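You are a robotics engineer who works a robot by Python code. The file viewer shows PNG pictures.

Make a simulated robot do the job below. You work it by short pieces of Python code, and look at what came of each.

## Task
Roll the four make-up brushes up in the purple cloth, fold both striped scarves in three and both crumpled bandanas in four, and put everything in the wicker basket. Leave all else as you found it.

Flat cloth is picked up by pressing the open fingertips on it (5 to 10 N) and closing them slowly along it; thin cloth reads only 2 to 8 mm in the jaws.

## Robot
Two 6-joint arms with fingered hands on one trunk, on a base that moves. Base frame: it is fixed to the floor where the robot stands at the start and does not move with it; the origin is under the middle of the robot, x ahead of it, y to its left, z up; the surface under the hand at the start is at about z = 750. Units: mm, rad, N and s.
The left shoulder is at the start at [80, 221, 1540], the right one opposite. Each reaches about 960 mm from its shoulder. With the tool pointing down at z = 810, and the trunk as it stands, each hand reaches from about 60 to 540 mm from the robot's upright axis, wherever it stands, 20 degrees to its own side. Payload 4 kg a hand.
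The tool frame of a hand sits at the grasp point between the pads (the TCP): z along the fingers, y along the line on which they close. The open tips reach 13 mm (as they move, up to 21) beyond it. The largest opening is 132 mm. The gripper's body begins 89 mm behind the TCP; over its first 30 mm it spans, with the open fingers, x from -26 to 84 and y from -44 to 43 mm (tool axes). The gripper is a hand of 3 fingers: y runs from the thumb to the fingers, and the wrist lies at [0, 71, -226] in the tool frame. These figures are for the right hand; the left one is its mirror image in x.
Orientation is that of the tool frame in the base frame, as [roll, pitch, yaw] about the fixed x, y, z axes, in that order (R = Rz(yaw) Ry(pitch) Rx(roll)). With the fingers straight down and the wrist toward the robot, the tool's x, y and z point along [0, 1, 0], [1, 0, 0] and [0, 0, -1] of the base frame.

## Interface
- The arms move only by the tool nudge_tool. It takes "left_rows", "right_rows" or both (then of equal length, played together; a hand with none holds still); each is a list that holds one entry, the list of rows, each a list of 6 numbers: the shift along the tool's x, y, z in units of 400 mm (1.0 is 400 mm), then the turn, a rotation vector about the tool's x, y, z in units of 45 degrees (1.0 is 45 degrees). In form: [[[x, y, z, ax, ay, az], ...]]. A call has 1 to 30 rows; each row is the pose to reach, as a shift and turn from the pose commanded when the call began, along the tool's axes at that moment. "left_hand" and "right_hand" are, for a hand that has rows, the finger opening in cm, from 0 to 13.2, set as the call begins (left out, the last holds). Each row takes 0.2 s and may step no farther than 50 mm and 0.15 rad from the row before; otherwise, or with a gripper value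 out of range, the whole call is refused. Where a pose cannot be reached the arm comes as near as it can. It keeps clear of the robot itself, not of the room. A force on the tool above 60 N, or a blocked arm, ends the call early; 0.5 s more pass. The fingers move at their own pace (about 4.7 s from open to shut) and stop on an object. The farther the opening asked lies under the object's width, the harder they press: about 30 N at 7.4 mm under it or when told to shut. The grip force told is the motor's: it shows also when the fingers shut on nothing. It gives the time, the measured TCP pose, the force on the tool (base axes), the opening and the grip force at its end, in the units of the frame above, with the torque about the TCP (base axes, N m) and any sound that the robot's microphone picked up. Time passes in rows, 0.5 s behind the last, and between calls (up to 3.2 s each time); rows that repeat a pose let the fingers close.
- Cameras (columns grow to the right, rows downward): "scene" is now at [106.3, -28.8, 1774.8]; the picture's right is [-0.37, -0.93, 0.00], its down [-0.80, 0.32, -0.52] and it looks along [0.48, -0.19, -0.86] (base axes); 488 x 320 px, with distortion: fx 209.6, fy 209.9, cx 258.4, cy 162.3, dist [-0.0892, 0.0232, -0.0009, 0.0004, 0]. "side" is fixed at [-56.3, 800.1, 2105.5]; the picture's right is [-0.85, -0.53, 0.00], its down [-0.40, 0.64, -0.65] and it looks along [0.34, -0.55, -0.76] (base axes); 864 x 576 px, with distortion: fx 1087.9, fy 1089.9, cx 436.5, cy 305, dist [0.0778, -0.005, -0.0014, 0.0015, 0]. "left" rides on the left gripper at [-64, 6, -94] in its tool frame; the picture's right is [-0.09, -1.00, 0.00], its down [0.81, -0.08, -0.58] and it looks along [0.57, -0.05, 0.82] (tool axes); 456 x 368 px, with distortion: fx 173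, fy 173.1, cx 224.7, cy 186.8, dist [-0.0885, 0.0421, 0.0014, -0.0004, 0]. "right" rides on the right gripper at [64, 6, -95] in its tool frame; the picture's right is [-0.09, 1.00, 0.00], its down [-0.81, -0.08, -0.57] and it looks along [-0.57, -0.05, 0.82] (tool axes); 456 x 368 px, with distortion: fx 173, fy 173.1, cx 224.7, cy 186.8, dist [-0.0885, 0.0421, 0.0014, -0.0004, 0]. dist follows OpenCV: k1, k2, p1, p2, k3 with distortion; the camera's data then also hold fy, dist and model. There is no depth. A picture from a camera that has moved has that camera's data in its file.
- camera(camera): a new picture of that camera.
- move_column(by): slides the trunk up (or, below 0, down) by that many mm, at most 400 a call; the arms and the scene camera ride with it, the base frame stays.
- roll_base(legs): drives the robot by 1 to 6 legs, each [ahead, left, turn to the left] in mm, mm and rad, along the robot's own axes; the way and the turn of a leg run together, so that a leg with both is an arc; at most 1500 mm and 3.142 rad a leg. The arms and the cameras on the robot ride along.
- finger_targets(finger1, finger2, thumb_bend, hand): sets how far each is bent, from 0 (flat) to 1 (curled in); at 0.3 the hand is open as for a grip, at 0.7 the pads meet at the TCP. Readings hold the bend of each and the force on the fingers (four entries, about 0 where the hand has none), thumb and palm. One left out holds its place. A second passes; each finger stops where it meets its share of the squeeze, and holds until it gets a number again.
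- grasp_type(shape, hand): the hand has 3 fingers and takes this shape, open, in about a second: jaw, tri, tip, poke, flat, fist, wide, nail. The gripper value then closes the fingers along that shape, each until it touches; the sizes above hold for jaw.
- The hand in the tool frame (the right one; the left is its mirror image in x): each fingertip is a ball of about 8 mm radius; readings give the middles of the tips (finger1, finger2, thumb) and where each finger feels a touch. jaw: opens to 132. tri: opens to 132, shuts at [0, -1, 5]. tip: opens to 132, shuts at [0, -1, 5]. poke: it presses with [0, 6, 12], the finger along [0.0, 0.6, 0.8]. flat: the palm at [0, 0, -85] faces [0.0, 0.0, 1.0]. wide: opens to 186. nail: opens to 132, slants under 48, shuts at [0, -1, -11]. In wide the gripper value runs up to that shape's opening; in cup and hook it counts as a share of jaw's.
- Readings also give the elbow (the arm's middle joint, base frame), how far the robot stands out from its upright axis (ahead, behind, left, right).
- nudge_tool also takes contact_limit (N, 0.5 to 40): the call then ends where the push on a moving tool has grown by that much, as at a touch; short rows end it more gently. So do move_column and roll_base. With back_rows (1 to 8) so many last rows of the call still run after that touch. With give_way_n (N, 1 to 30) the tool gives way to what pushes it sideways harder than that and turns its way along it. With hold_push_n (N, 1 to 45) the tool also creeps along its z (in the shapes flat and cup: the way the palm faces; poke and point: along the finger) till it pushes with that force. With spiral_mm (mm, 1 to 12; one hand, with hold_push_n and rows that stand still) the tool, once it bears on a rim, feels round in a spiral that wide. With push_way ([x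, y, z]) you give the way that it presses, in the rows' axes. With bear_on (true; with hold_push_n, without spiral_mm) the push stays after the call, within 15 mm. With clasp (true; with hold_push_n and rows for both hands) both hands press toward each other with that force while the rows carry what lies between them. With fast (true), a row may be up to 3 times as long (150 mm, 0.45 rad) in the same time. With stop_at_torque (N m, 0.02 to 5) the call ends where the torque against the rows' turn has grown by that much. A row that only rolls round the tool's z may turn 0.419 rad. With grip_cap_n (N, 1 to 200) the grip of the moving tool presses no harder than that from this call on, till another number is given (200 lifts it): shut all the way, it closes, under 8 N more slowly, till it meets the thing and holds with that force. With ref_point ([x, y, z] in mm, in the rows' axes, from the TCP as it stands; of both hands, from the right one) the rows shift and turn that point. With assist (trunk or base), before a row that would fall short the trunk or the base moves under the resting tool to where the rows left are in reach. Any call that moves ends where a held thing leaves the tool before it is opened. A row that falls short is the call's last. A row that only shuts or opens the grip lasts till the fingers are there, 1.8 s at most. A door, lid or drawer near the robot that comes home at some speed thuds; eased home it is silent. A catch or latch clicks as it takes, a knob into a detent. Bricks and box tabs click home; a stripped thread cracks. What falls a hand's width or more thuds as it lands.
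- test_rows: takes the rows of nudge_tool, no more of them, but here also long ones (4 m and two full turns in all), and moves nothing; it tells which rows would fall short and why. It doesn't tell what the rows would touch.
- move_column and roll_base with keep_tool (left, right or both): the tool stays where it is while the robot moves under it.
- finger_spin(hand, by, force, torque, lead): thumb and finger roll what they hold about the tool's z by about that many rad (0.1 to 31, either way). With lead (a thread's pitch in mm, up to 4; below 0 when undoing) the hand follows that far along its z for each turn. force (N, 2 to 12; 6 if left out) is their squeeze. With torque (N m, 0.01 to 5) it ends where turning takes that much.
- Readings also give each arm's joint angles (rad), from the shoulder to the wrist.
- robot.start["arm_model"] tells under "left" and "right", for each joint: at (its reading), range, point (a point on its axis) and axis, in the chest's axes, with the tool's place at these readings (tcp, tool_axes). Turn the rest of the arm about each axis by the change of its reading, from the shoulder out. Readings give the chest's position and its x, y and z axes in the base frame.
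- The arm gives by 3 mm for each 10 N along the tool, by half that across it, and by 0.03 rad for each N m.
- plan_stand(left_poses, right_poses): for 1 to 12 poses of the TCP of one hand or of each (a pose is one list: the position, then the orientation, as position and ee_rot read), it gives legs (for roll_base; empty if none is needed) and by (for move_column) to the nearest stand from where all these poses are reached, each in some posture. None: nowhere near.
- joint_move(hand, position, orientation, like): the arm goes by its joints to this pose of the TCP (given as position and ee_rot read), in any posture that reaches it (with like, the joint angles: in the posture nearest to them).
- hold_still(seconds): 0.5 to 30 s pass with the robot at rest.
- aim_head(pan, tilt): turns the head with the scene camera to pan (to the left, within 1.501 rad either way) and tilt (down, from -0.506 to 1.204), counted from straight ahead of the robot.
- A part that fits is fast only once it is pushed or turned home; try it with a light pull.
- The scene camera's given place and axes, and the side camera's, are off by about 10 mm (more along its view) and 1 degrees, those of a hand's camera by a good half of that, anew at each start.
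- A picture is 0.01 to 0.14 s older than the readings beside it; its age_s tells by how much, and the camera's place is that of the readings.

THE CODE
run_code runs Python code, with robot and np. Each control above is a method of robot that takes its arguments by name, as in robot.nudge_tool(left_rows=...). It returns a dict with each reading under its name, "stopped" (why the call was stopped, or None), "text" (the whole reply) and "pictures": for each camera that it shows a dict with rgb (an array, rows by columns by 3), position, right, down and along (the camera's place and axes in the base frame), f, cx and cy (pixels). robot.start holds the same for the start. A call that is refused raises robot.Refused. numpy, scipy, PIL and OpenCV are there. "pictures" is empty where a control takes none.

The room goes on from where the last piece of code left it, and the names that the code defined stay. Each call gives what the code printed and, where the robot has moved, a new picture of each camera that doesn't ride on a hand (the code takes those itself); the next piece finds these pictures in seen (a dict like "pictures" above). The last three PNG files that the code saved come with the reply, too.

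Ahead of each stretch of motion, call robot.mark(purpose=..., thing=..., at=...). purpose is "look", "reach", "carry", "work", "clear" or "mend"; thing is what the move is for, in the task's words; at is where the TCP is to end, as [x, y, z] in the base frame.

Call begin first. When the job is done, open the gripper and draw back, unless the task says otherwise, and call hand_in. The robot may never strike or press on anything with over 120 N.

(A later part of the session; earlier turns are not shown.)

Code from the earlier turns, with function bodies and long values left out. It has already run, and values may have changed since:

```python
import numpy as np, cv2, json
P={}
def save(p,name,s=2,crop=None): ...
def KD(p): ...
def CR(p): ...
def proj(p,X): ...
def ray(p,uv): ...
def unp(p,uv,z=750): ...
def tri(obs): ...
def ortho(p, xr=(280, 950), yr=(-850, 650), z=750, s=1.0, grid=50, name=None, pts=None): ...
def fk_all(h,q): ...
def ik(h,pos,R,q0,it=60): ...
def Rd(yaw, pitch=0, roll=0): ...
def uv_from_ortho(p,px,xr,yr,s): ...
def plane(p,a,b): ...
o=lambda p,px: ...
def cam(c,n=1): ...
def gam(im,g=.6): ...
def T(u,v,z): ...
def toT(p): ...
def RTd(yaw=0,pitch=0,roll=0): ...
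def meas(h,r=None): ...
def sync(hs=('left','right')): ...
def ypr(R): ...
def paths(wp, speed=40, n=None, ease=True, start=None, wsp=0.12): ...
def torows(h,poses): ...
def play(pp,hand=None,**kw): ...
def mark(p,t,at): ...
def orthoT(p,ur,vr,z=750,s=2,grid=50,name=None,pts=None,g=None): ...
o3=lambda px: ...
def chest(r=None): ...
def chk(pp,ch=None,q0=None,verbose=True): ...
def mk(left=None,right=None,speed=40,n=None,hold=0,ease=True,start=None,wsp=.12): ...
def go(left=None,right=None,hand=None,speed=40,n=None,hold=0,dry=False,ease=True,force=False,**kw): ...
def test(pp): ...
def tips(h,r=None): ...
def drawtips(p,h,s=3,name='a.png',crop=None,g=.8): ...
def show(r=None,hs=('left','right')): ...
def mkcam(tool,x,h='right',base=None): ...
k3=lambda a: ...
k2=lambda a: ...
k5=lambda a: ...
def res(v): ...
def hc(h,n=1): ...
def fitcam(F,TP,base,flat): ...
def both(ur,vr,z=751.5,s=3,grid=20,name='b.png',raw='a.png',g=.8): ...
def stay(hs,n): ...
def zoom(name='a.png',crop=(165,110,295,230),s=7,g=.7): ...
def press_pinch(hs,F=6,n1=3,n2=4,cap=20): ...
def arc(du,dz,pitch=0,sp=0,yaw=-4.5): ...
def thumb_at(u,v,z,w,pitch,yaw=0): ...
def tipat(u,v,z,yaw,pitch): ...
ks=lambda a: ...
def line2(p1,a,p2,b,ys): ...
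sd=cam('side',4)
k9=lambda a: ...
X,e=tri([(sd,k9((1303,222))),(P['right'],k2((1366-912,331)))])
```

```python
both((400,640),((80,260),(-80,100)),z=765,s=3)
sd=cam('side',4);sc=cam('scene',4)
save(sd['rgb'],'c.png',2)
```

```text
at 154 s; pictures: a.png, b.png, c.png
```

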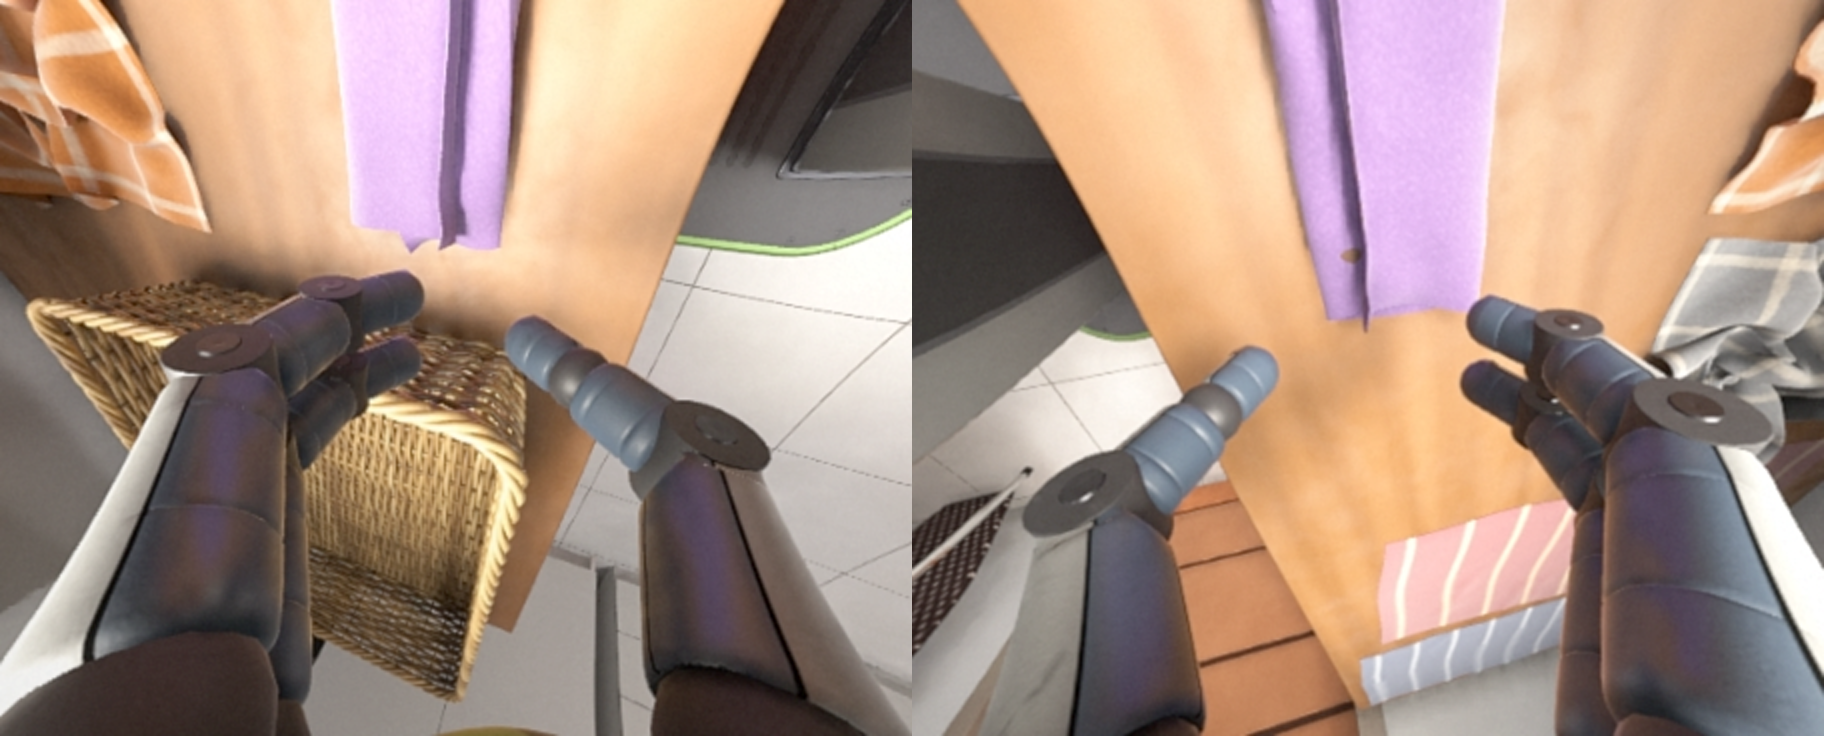

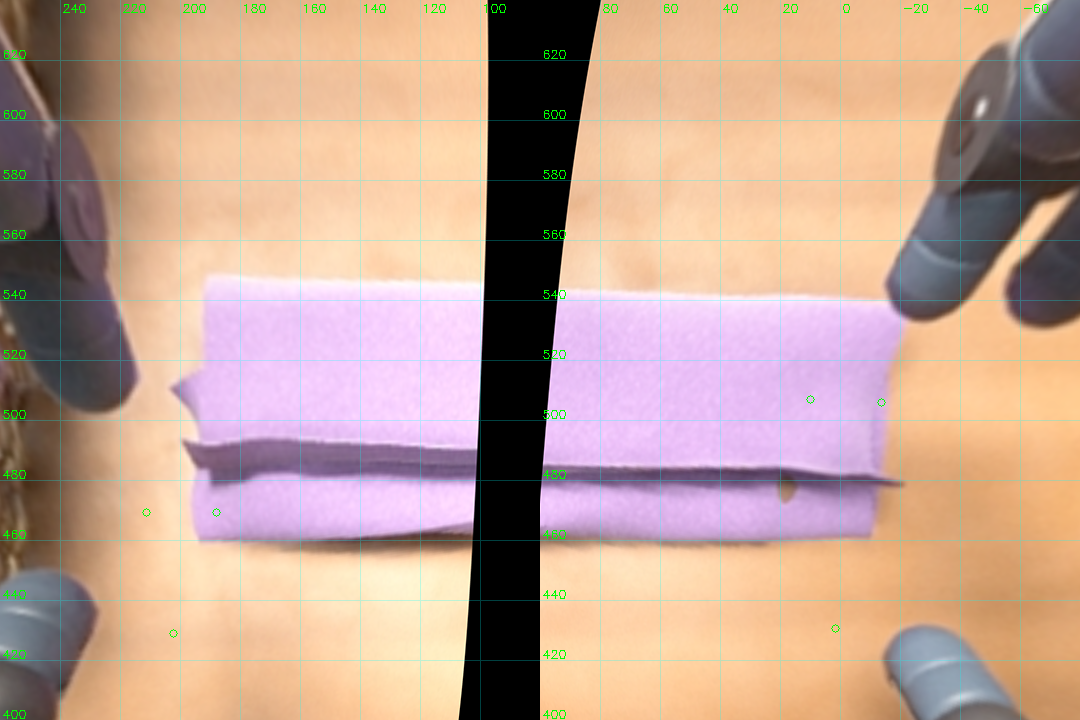

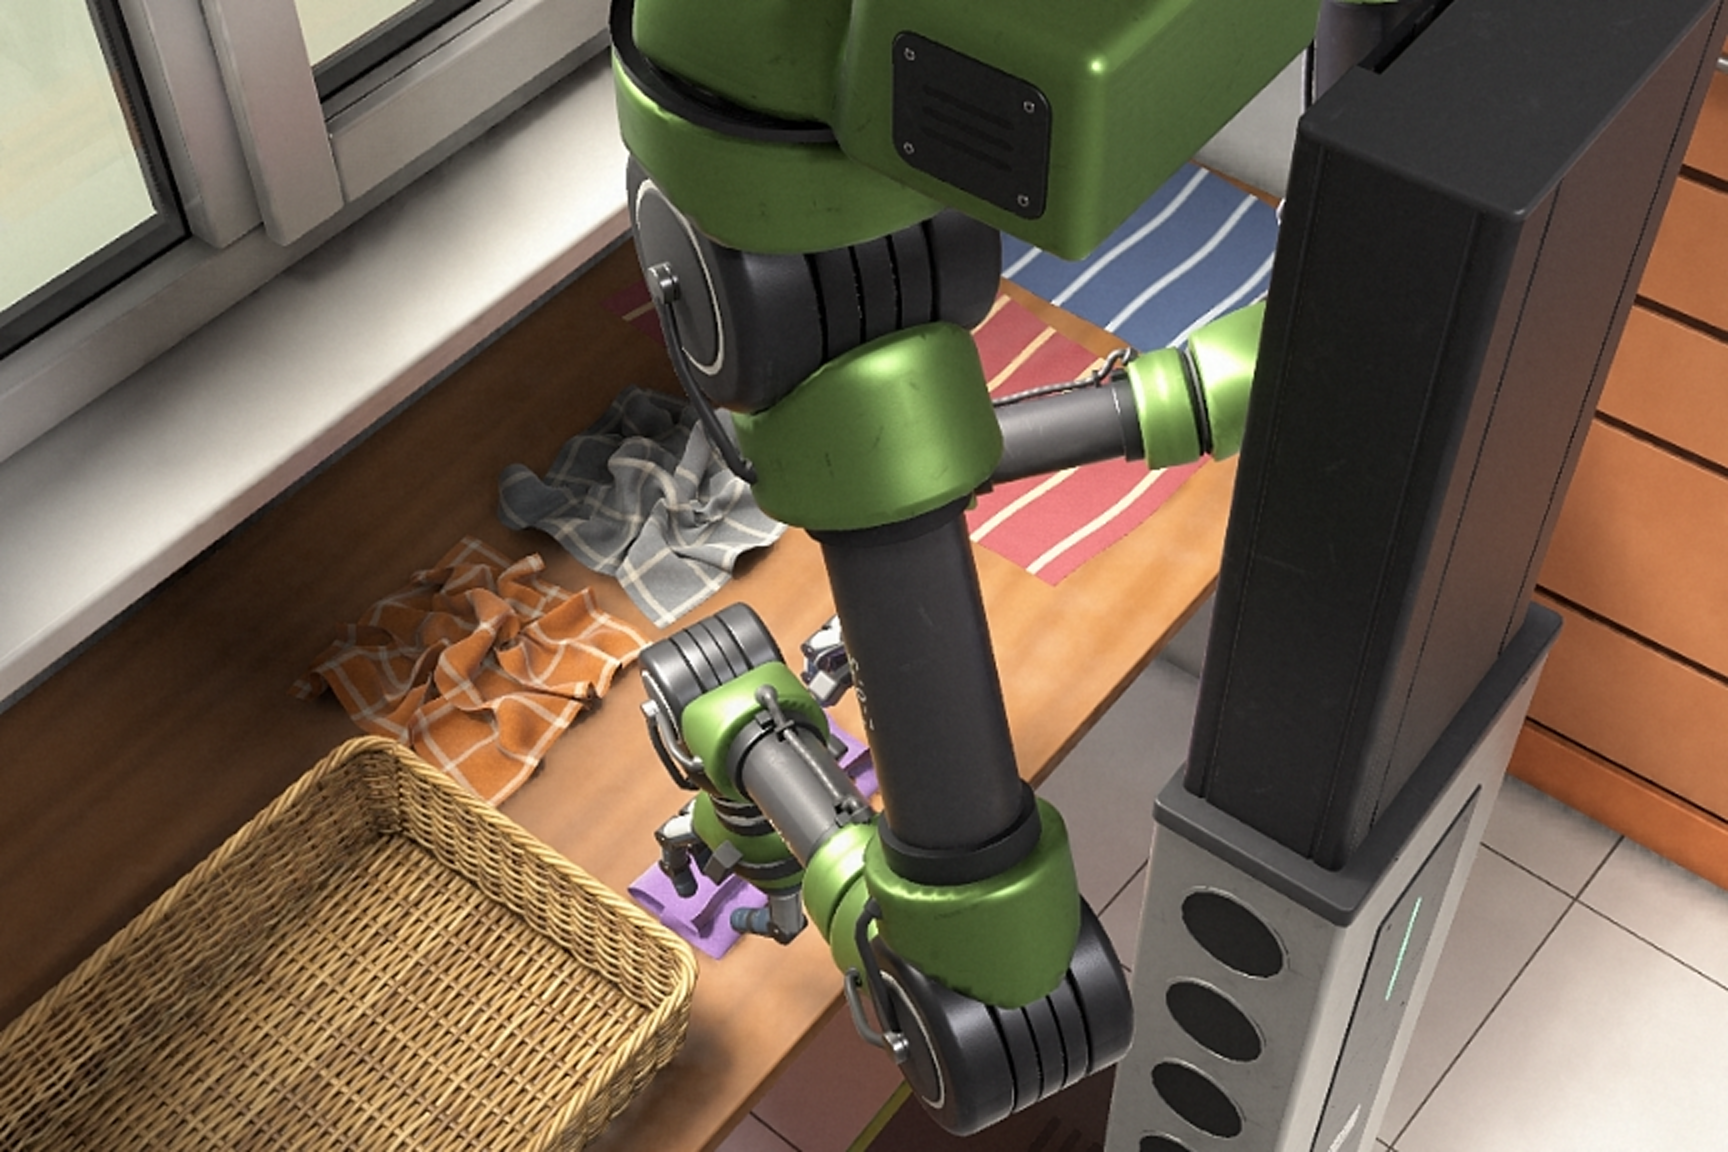

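```python
mark('mend','purple cloth',(489,183,786))
go(left=[(470,190,825,-2.5,7,0),(488.5,183,797,-2,-1,0)],right=[(476,1,812,-2,4,0),(483.5,2,797,-2,-1,0)],hand={'left':20,'right':20},speed=14,hold=2)
show()
both((440,560),((130,230),(-40,60)),z=775,s=5,grid=10)
```

```text
t 156.2 stop  base [220.  37.] 0.2 chest z 1540.0
  left uvz [488.6 183.4 797.1] ypr [-1.6 -1.2  0.1] F [-0.1  0.6  0. ] w 21.0 g 0.1 ff [0.0, 0.0, 0.1, 0.0, 0.0, 0.0] q [-0.29 -0.2   1.45  0.18 -1.95  0.27]
  right uvz [483.9   1.7 796.8] ypr [-2.2 -1.1  0.2] F [-0.9 -0.2  0.1] w 18.9 g 0.1 ff [0.1, 0.0, 0.0, 0.0, 0.0, 0.0] q [-0.61 -0.1   1.36  0.43 -1.84  0.64]
  extra {'left_mean force': [-0.55, 0.38, -0.01], 'right_mean force': [-0.71, 0.03, 0.03]}
at 156 s; pictures: scene, side, a.png, b.png
```

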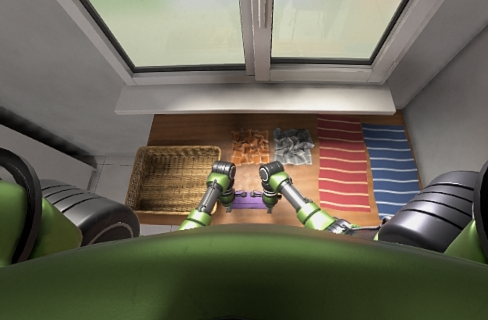

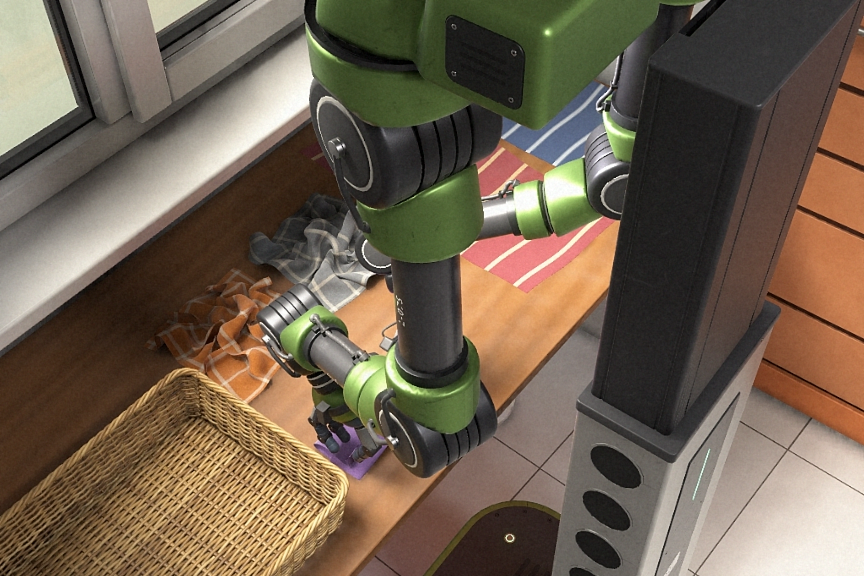

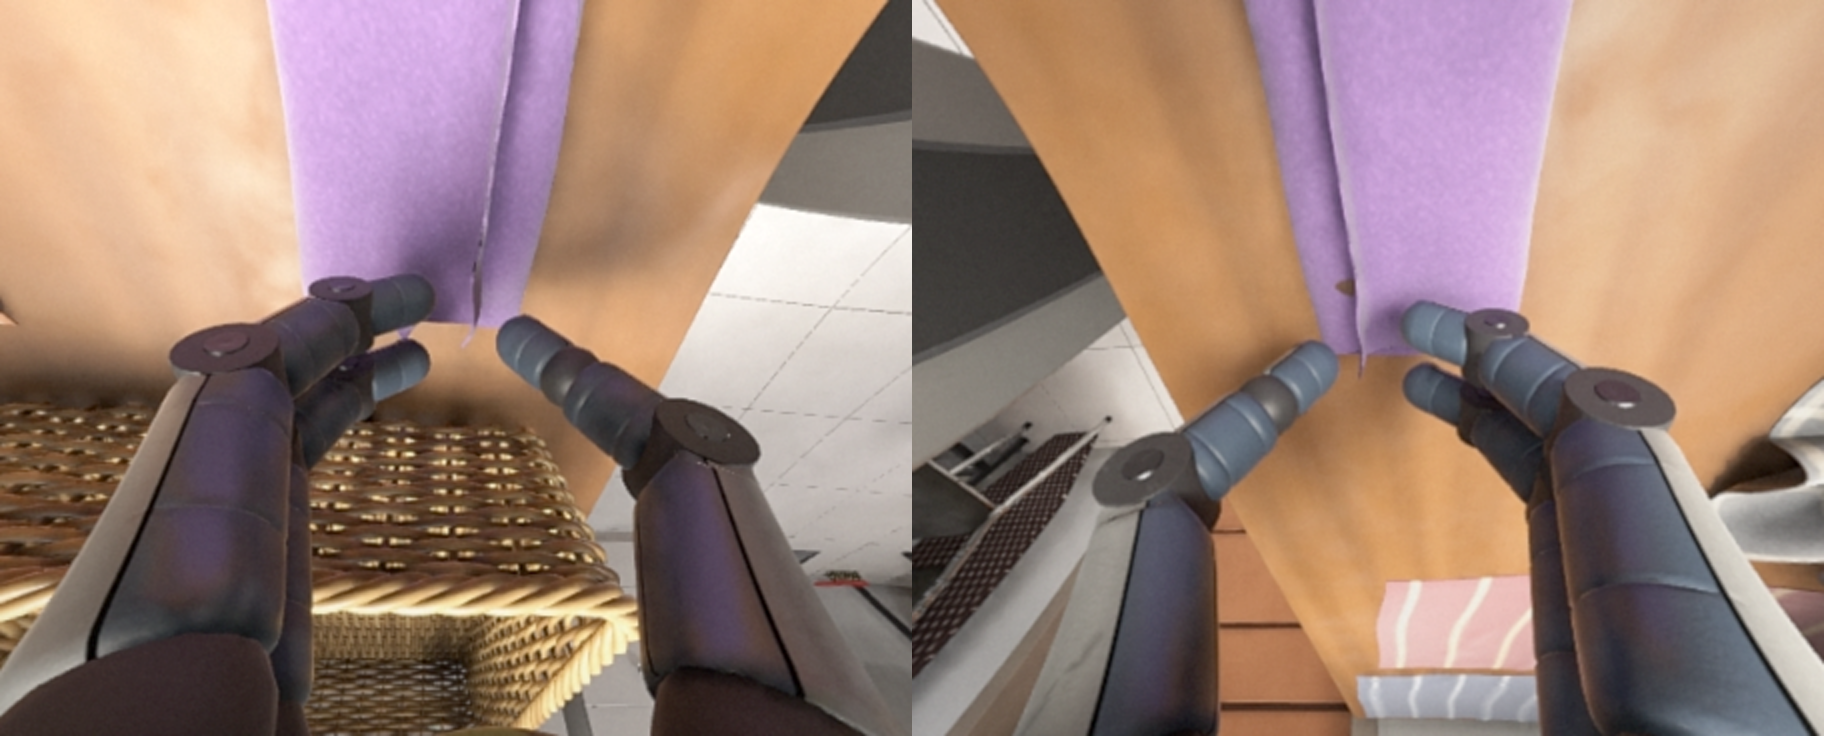

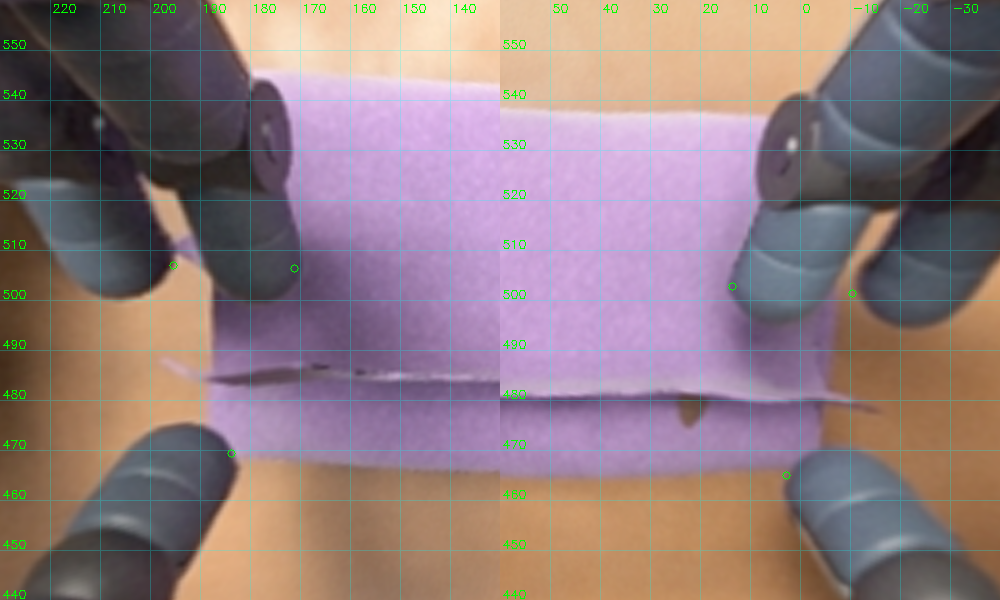

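```python
go(left=[(488,183,781,-2,-1,0)],right=[(483.5,2,781,-2,-1,0)],speed=3,ease=False,contact_limit=3)
show()
both(None,None)
```

```text
t 158.0 stop  base [220.  37.] 0.2 chest z 1540.0
  left uvz [488.8 183.2 780.4] ypr [-1.6 -1.2  0.1] F [-0.5  0.1  0. ] w 21.0 g 0.0 ff [0.0, 0.0, 0.1, 0.0, 0.0, 0.1] q [-0.29 -0.18  1.38  0.18 -1.9   0.26]
  right uvz [484.    1.6 781. ] ypr [-2.2 -1.1  0.2] F [-0.6  0.   0.2] w 19.1 g 0.0 ff [0.1, 0.0, 0.1, 0.1, 0.1, 0.0] q [-0.61 -0.08  1.28  0.42 -1.79  0.62]
at 158 s; pictures: scene, side, a.png
```

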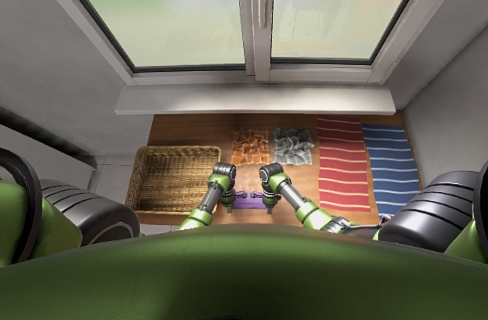

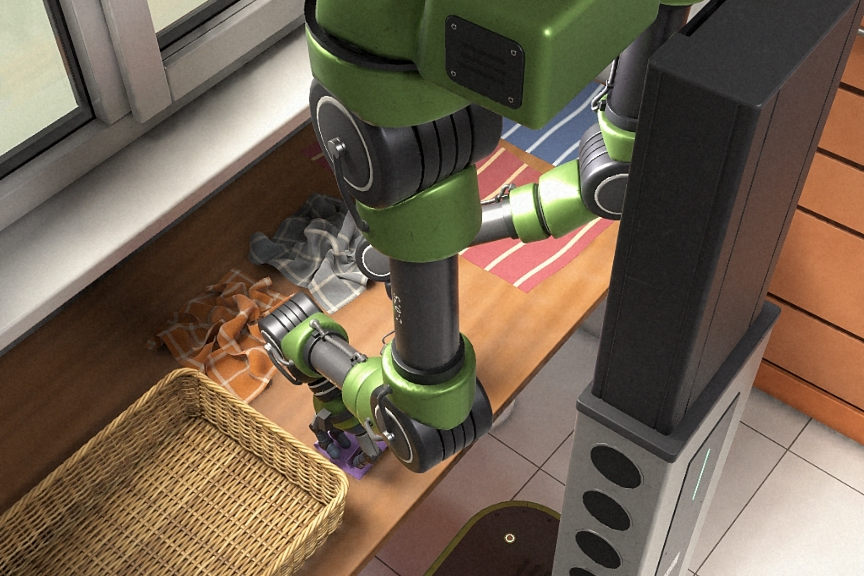

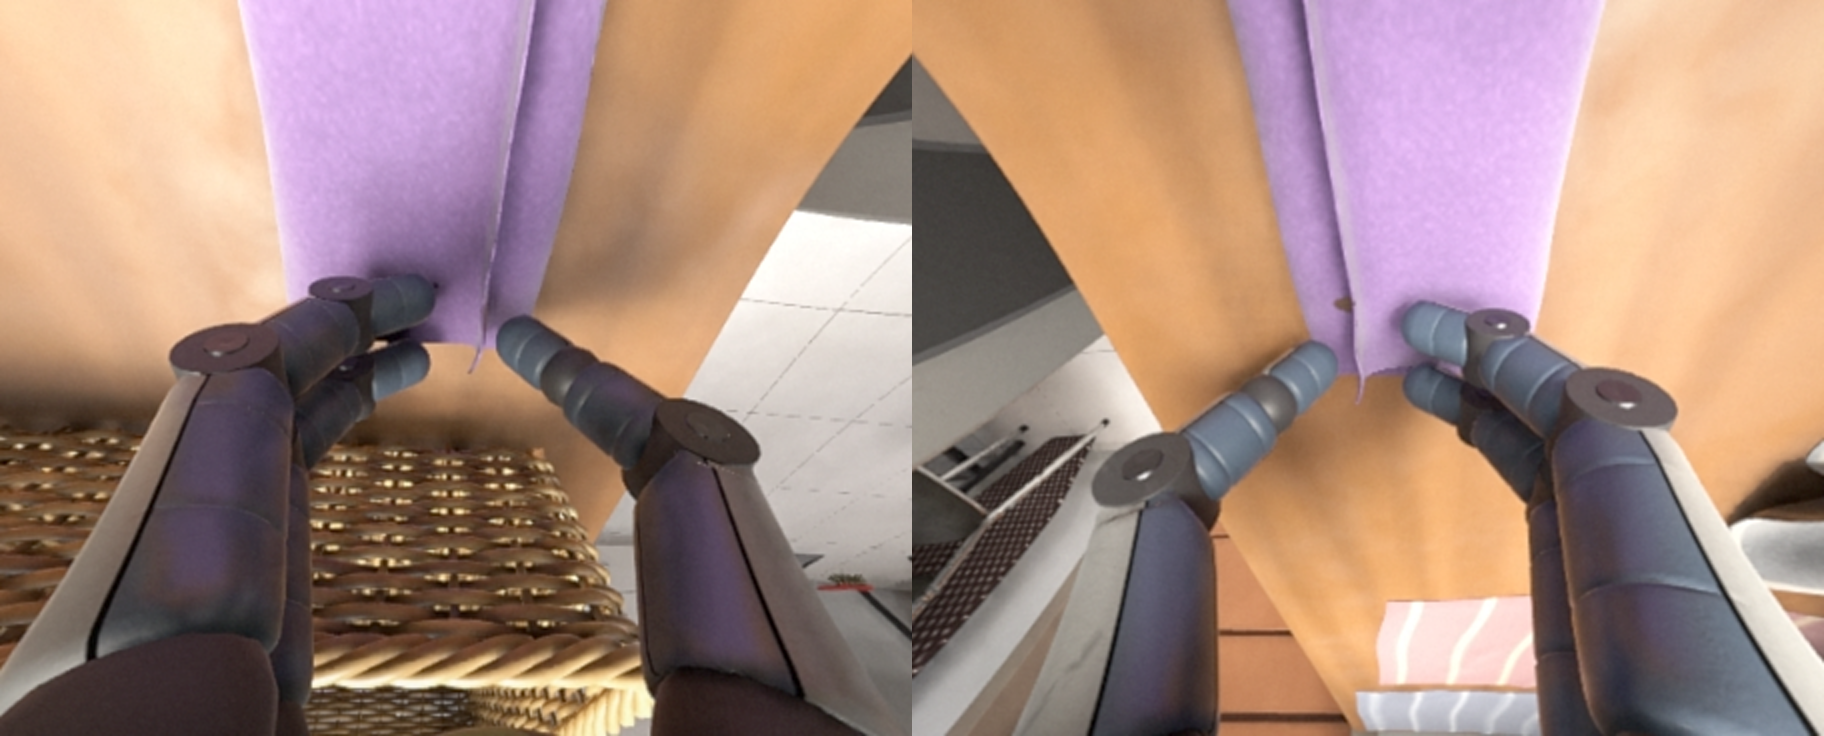

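```python
go(left=[(487,183,778.5,-2,-1,0)],right=[(483,2,778.5,-2,-1,0)],n=2,ease=False)
show()
play(stay(['left','right'],5),hand={'left':0,'right':0},grip_cap_n=20)
show()
both(None,None)
```

```text
t 158.9 stop  base [220.  37.] 0.2 chest z 1540.0
  left uvz [487.6 183.4 779.1] ypr [-1.6 -1.1  0. ] F [-0.1 -0.2  2.1] w 21.0 g 0.0 ff [0.0, 0.0, 0.0, 0.0, 0.0, 0.1] q [-0.29 -0.18  1.38  0.18 -1.89  0.26]
  right uvz [483.8   1.5 778.1] ypr [-2.2 -1.   0.2] F [-0.7 -0.2 -0.1] w 19.1 g 0.0 ff [0.0, 0.0, 0.0, 0.0, 0.0, 0.1] q [-0.61 -0.08  1.27  0.42 -1.78  0.61]
t 161.3 stop  base [220.  37.] 0.2 chest z 1540.0
  left uvz [487.5 183.4 778.9] ypr [-1.6 -1.2  0. ] F [ 0.2 -0.8  1.6] w 0.0 g 19.9 ff [0.0, 0.1, 0.1, 0.1, 0.1, 0.0] q [-0.29 -0.18  1.38  0.18 -1.89  0.26]
  right uvz [483.8   1.5 778.3] ypr [-2.2 -1.1  0.2] F [-0.2  1.1  0. ] w 0.0 g 20.0 ff [0.1, 0.0, 0.0, 0.0, 0.0, 0.0] q [-0.61 -0.08  1.27  0.42 -1.78  0.61]
  extra {'left_mean force': [0.02, -0.41, 1.57], 'right_mean force': [-0.37, 0.5, -0.03]}
at 161 s; pictures: scene, side, a.png
```

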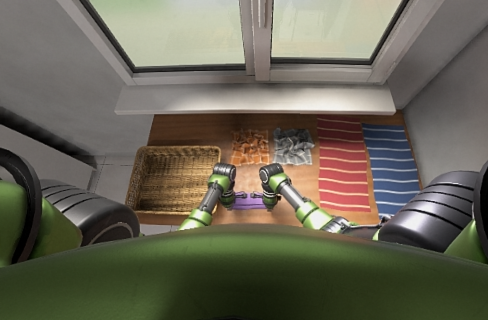

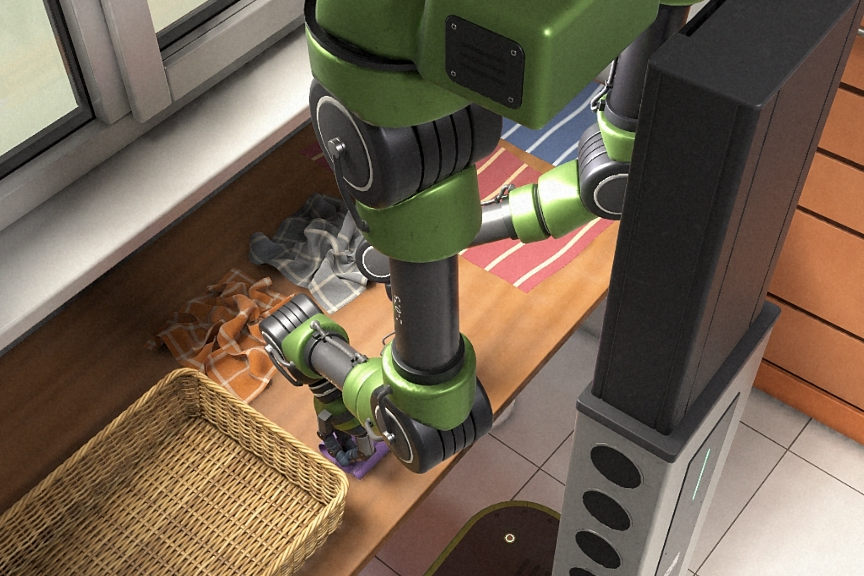

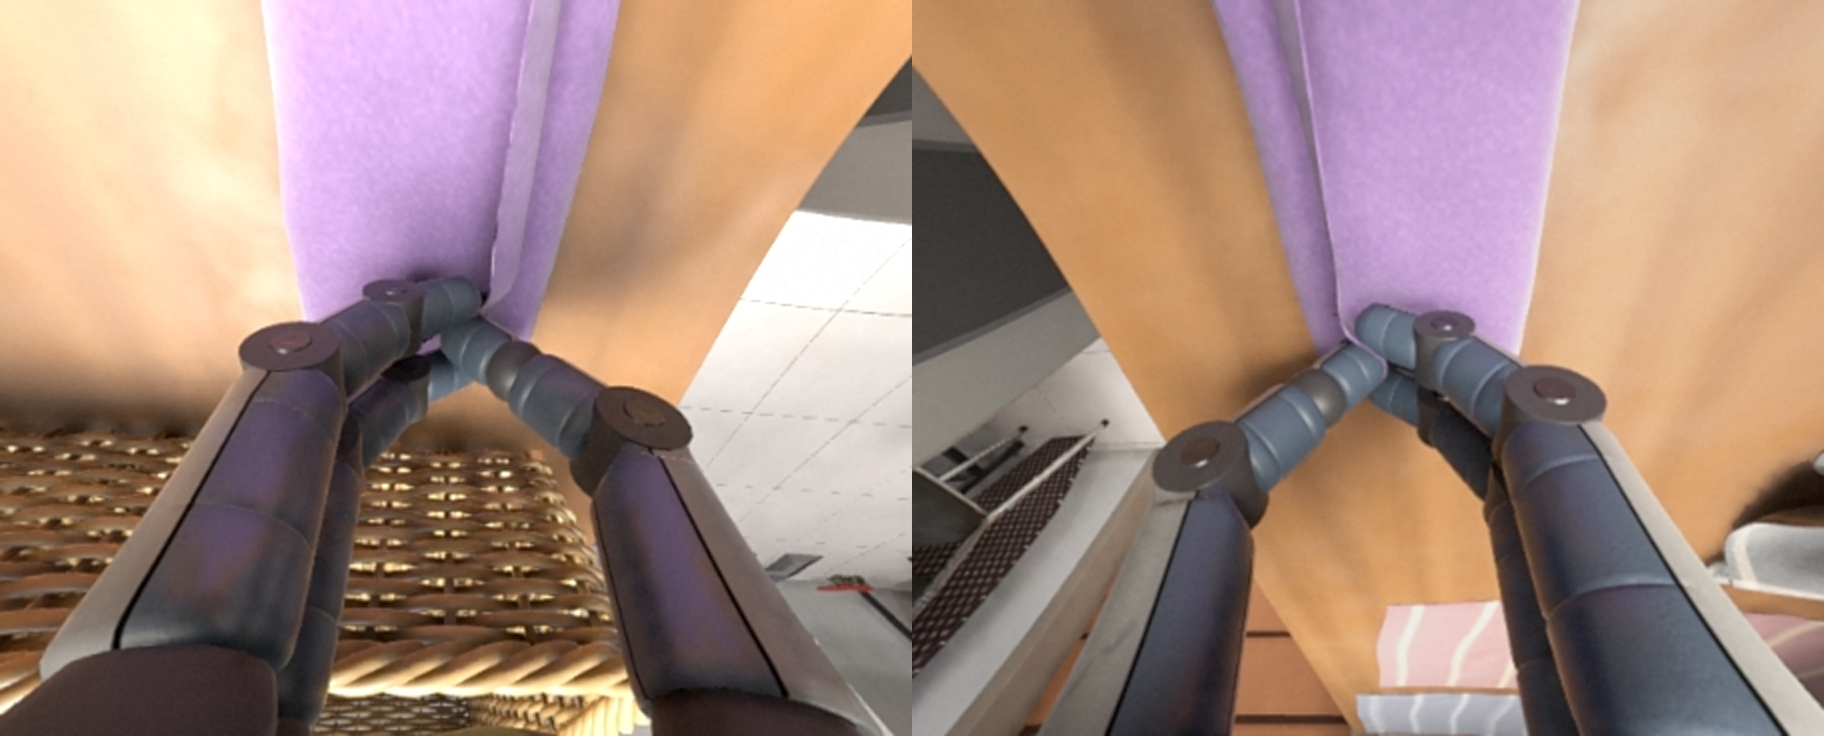

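```python
mark('mend','purple cloth',(614,183,772))
go(left=[(497,182.5,803,-2,0,0),(522,181.8,820,-2,1,0),(552,181,823,-2,2,0)],right=[(493,2,803,-2,0,0),(517,1.2,820,-2,1,0),(547,.3,823,-2,2,0)],speed=12)
show()
both((420,640),((90,230),(-40,100)),z=765,s=3.5)
```

```text
t 163.8 stop  base [220.  37.] 0.2 chest z 1540.0
  left uvz [552.3 181.7 822.5] ypr [-1.6  1.4 -0.2] F [-0.7 -0.6 -0.4] w 0.0 g 19.7 ff [0.0, 0.0, 0.0, 0.1, 0.0, 0.1] q [-0.25 -0.1   1.44  0.15 -2.    0.24]
  right uvz [547.3  -0.9 823.1] ypr [-2.2  1.9 -0.2] F [-1.   1.5 -0.1] w 0.0 g 20.2 ff [0.0, 0.1, 0.1, 0.0, 0.0, 0.1] q [-0.52 -0.02  1.36  0.36 -1.91  0.59]
at 164 s; pictures: scene, side, a.png, b.png
```

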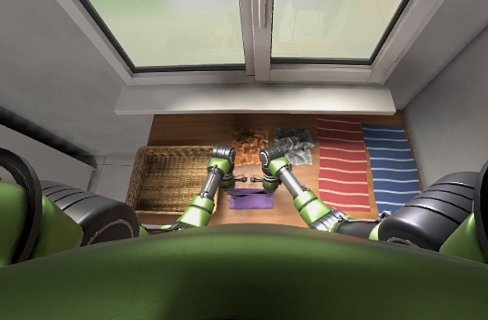

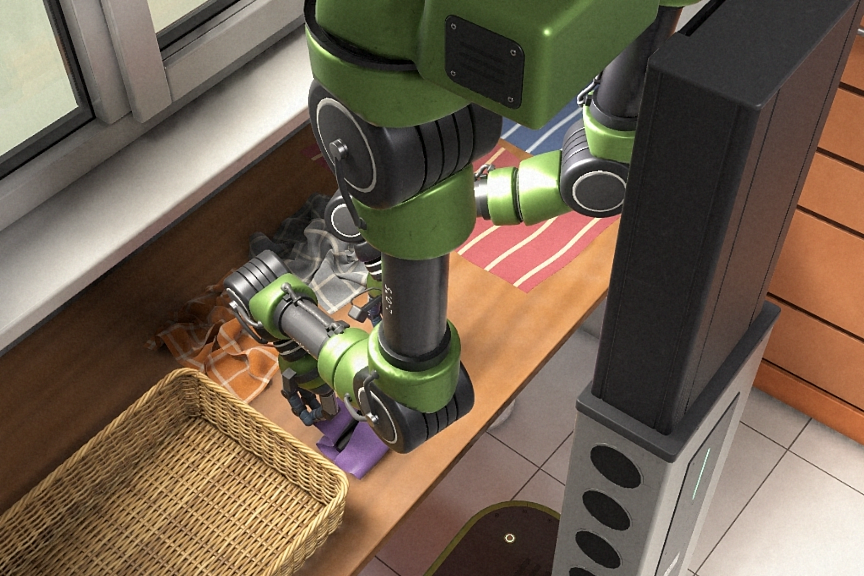

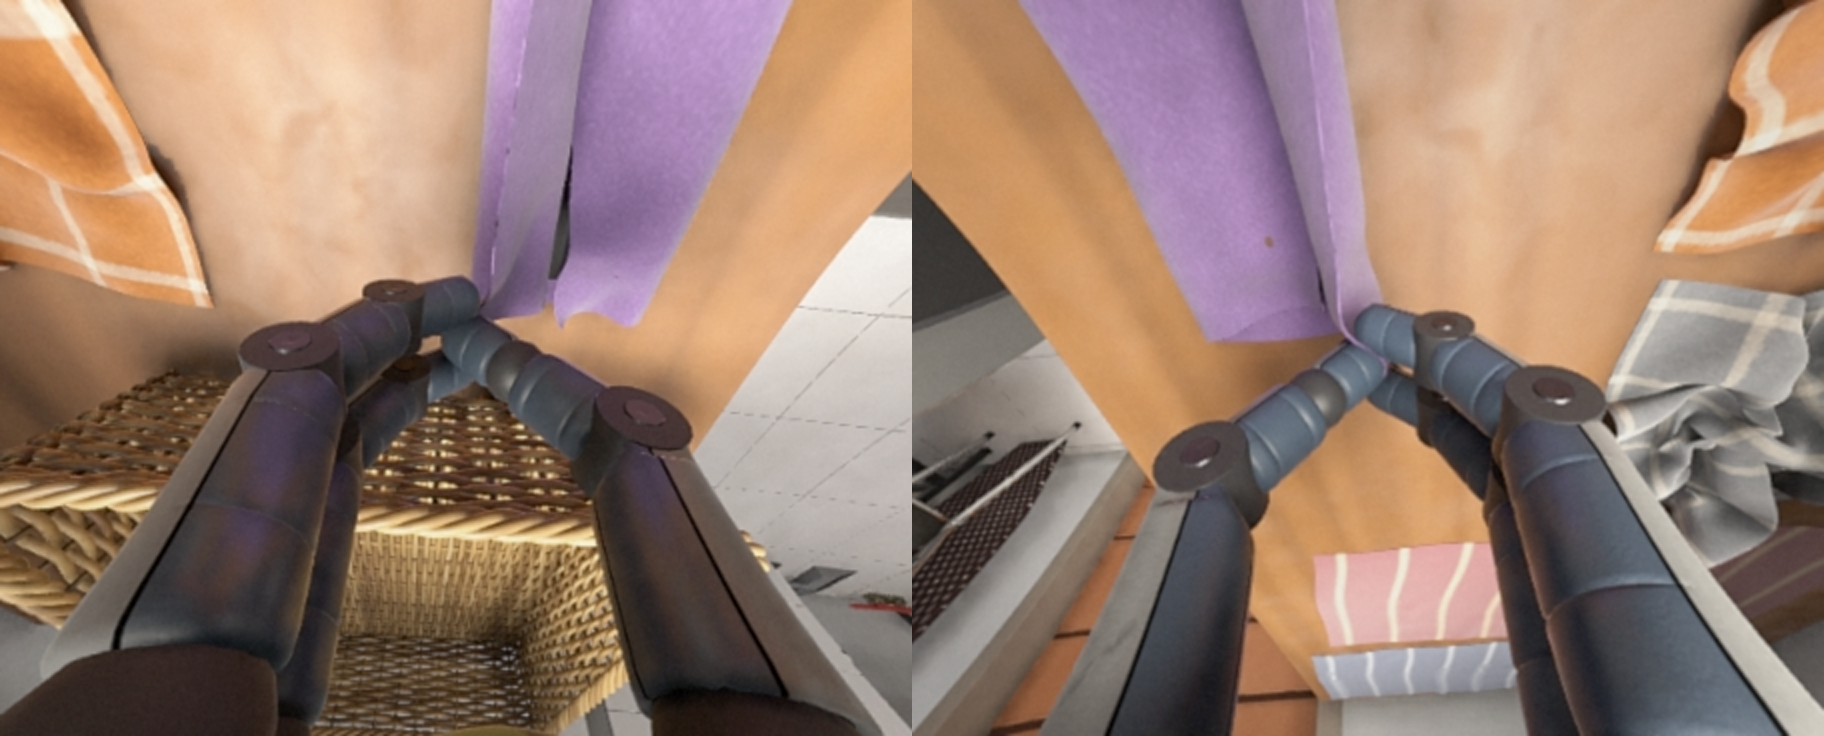

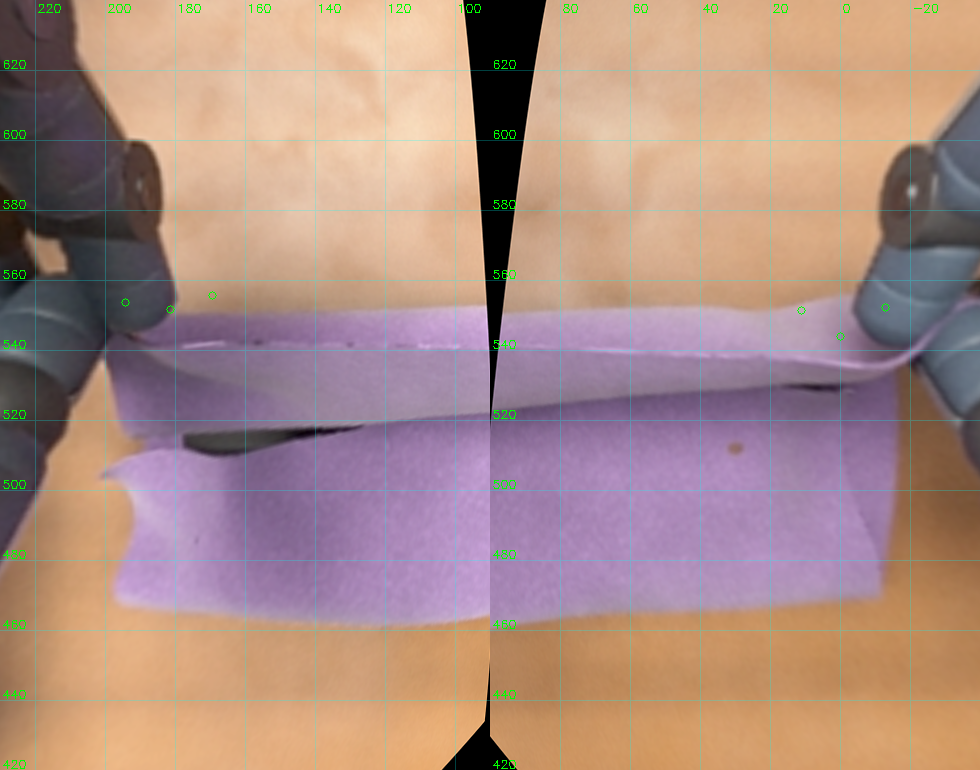

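```python
go(left=[(585,180,812,-2,2,0),(611,179,790,-2,1,0),(623,178.5,770,-2,0,0)],right=[(580,-.3,812,-2,2,0),(606,-1.2,790,-2,1,0),(618,-1.7,770,-2,0,0)],speed=14)
show()
both((420,660),((90,230),(-40,100)),z=760,s=3.5)
```

```text
t 166.9 stop  base [220.  37.] 0.2 chest z 1540.0
  left uvz [623.2 179.5 768.7] ypr [-1.6 -0.  -0.1] F [-0.9 -1.1  0.8] w 0.0 g 20.4 ff [0.0, 0.1, 0.1, 0.0, 0.1, 0.1] q [-0.21  0.2   0.92  0.12 -1.8   0.16]
  right uvz [618.6  -2.7 770.1] ypr [-2.2  0.1 -0.2] F [-1.3  1.2  0.2] w 0.0 g 19.9 ff [0.1, 0.1, 0.1, 0.1, 0.1, 0.1] q [-0.43  0.28  0.8   0.3  -1.72  0.42]
at 167 s; pictures: scene, side, a.png, b.png
```

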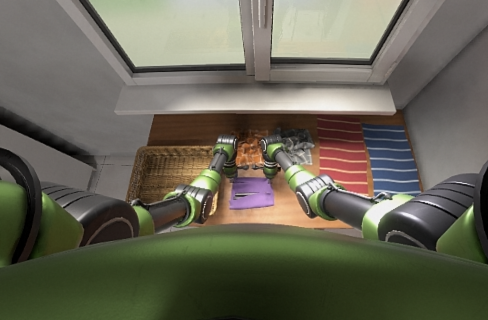

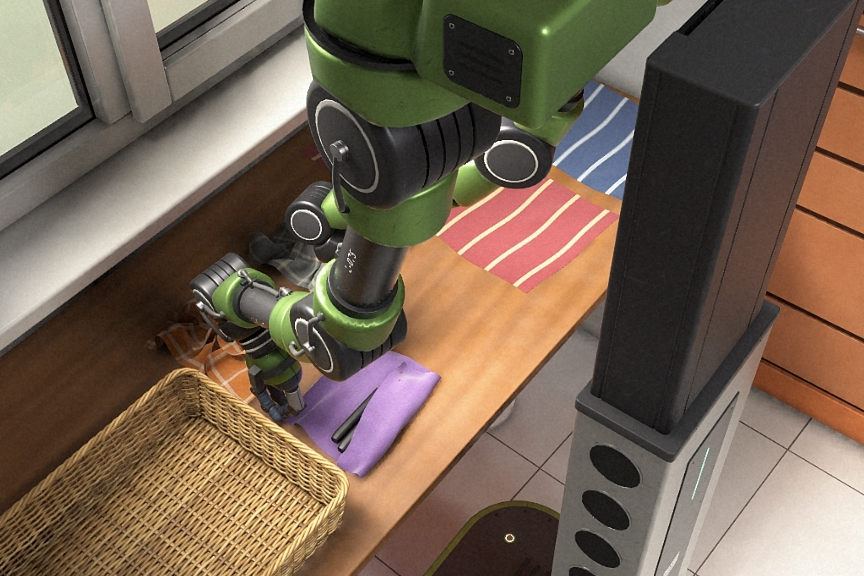

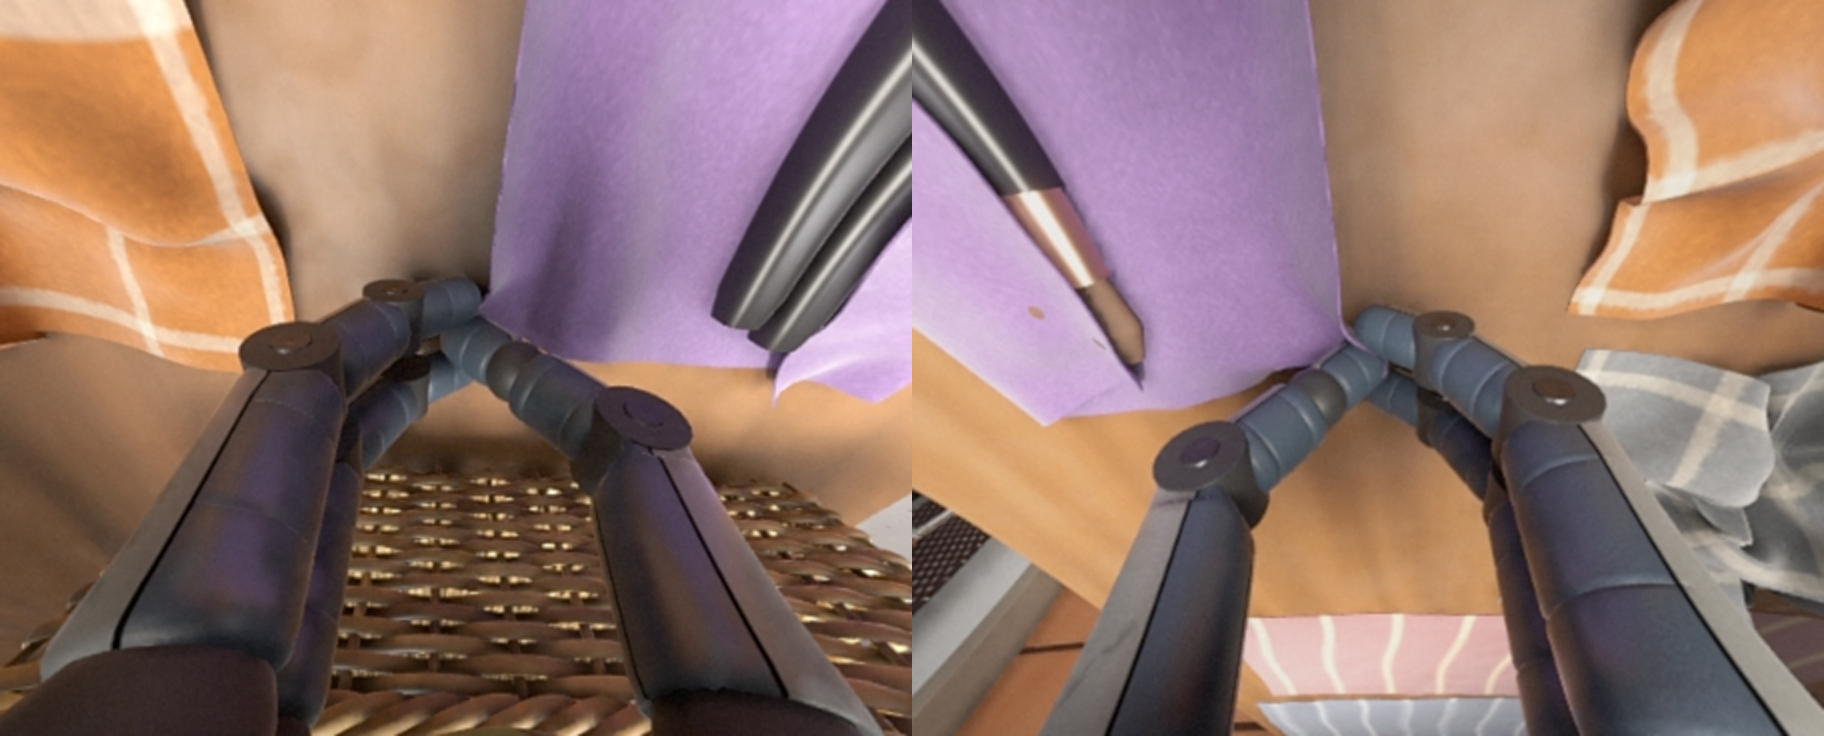

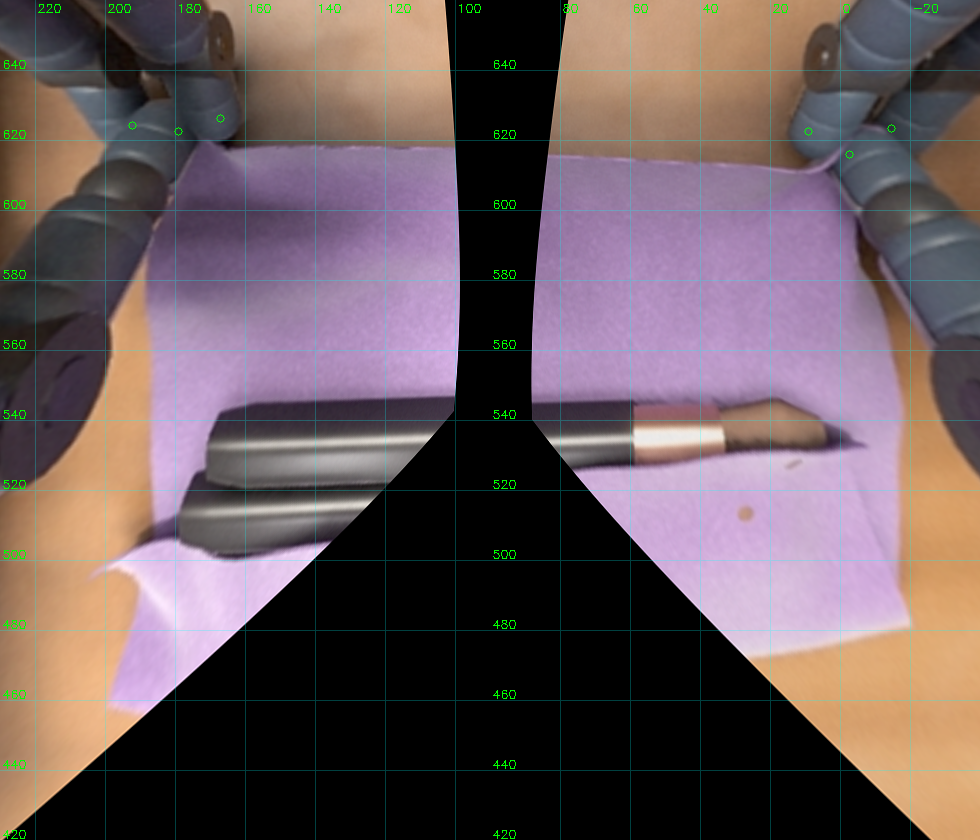

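```python
mark('mend','purple cloth',(510,183,800))
go(left=[(627,178.5,771,-2,0,0),(631,178.5,773,-2,0,0)],right=[(622,-1.7,771,-2,0,0),(626,-1.7,773,-2,0,0)],n=4,ease=False,hand={'left':24,'right':24})
go(left=[(625,179,795,-2,1,0),(570,182,818,0,2,0),(512,185,805,3,0,0)],right=[(620,-1,795,-2,1,0),(575,1,818,0,2,0),(530,3,805,3,0,0)],speed=22,hold=1)
show()
both((440,660),((110,230),(-40,80)),z=768,s=4,grid=10)
```

```text
t 170.1 stop  base [220.  37.] 0.2 chest z 1540.0
  left uvz [512.2 184.9 804.5] ypr [ 3.4 -0.3 -0. ] F [-0.8  0.4 -0.2] w 23.5 g 0.1 ff [0.0, 0.1, 0.0, 0.1, 0.1, 0.0] q [-0.25 -0.16  1.45  0.21 -1.96  0.31]
  right uvz [531.    2.2 804.4] ypr [ 2.9  0.2 -0.3] F [-0.4 -0.7 -0.2] w 24.8 g 0.1 ff [0.0, 0.1, 0.0, 0.0, 0.0, 0.0] q [-0.56 -0.    1.28  0.33 -1.89  0.52]
at 170 s; pictures: scene, side, a.png, b.png
```

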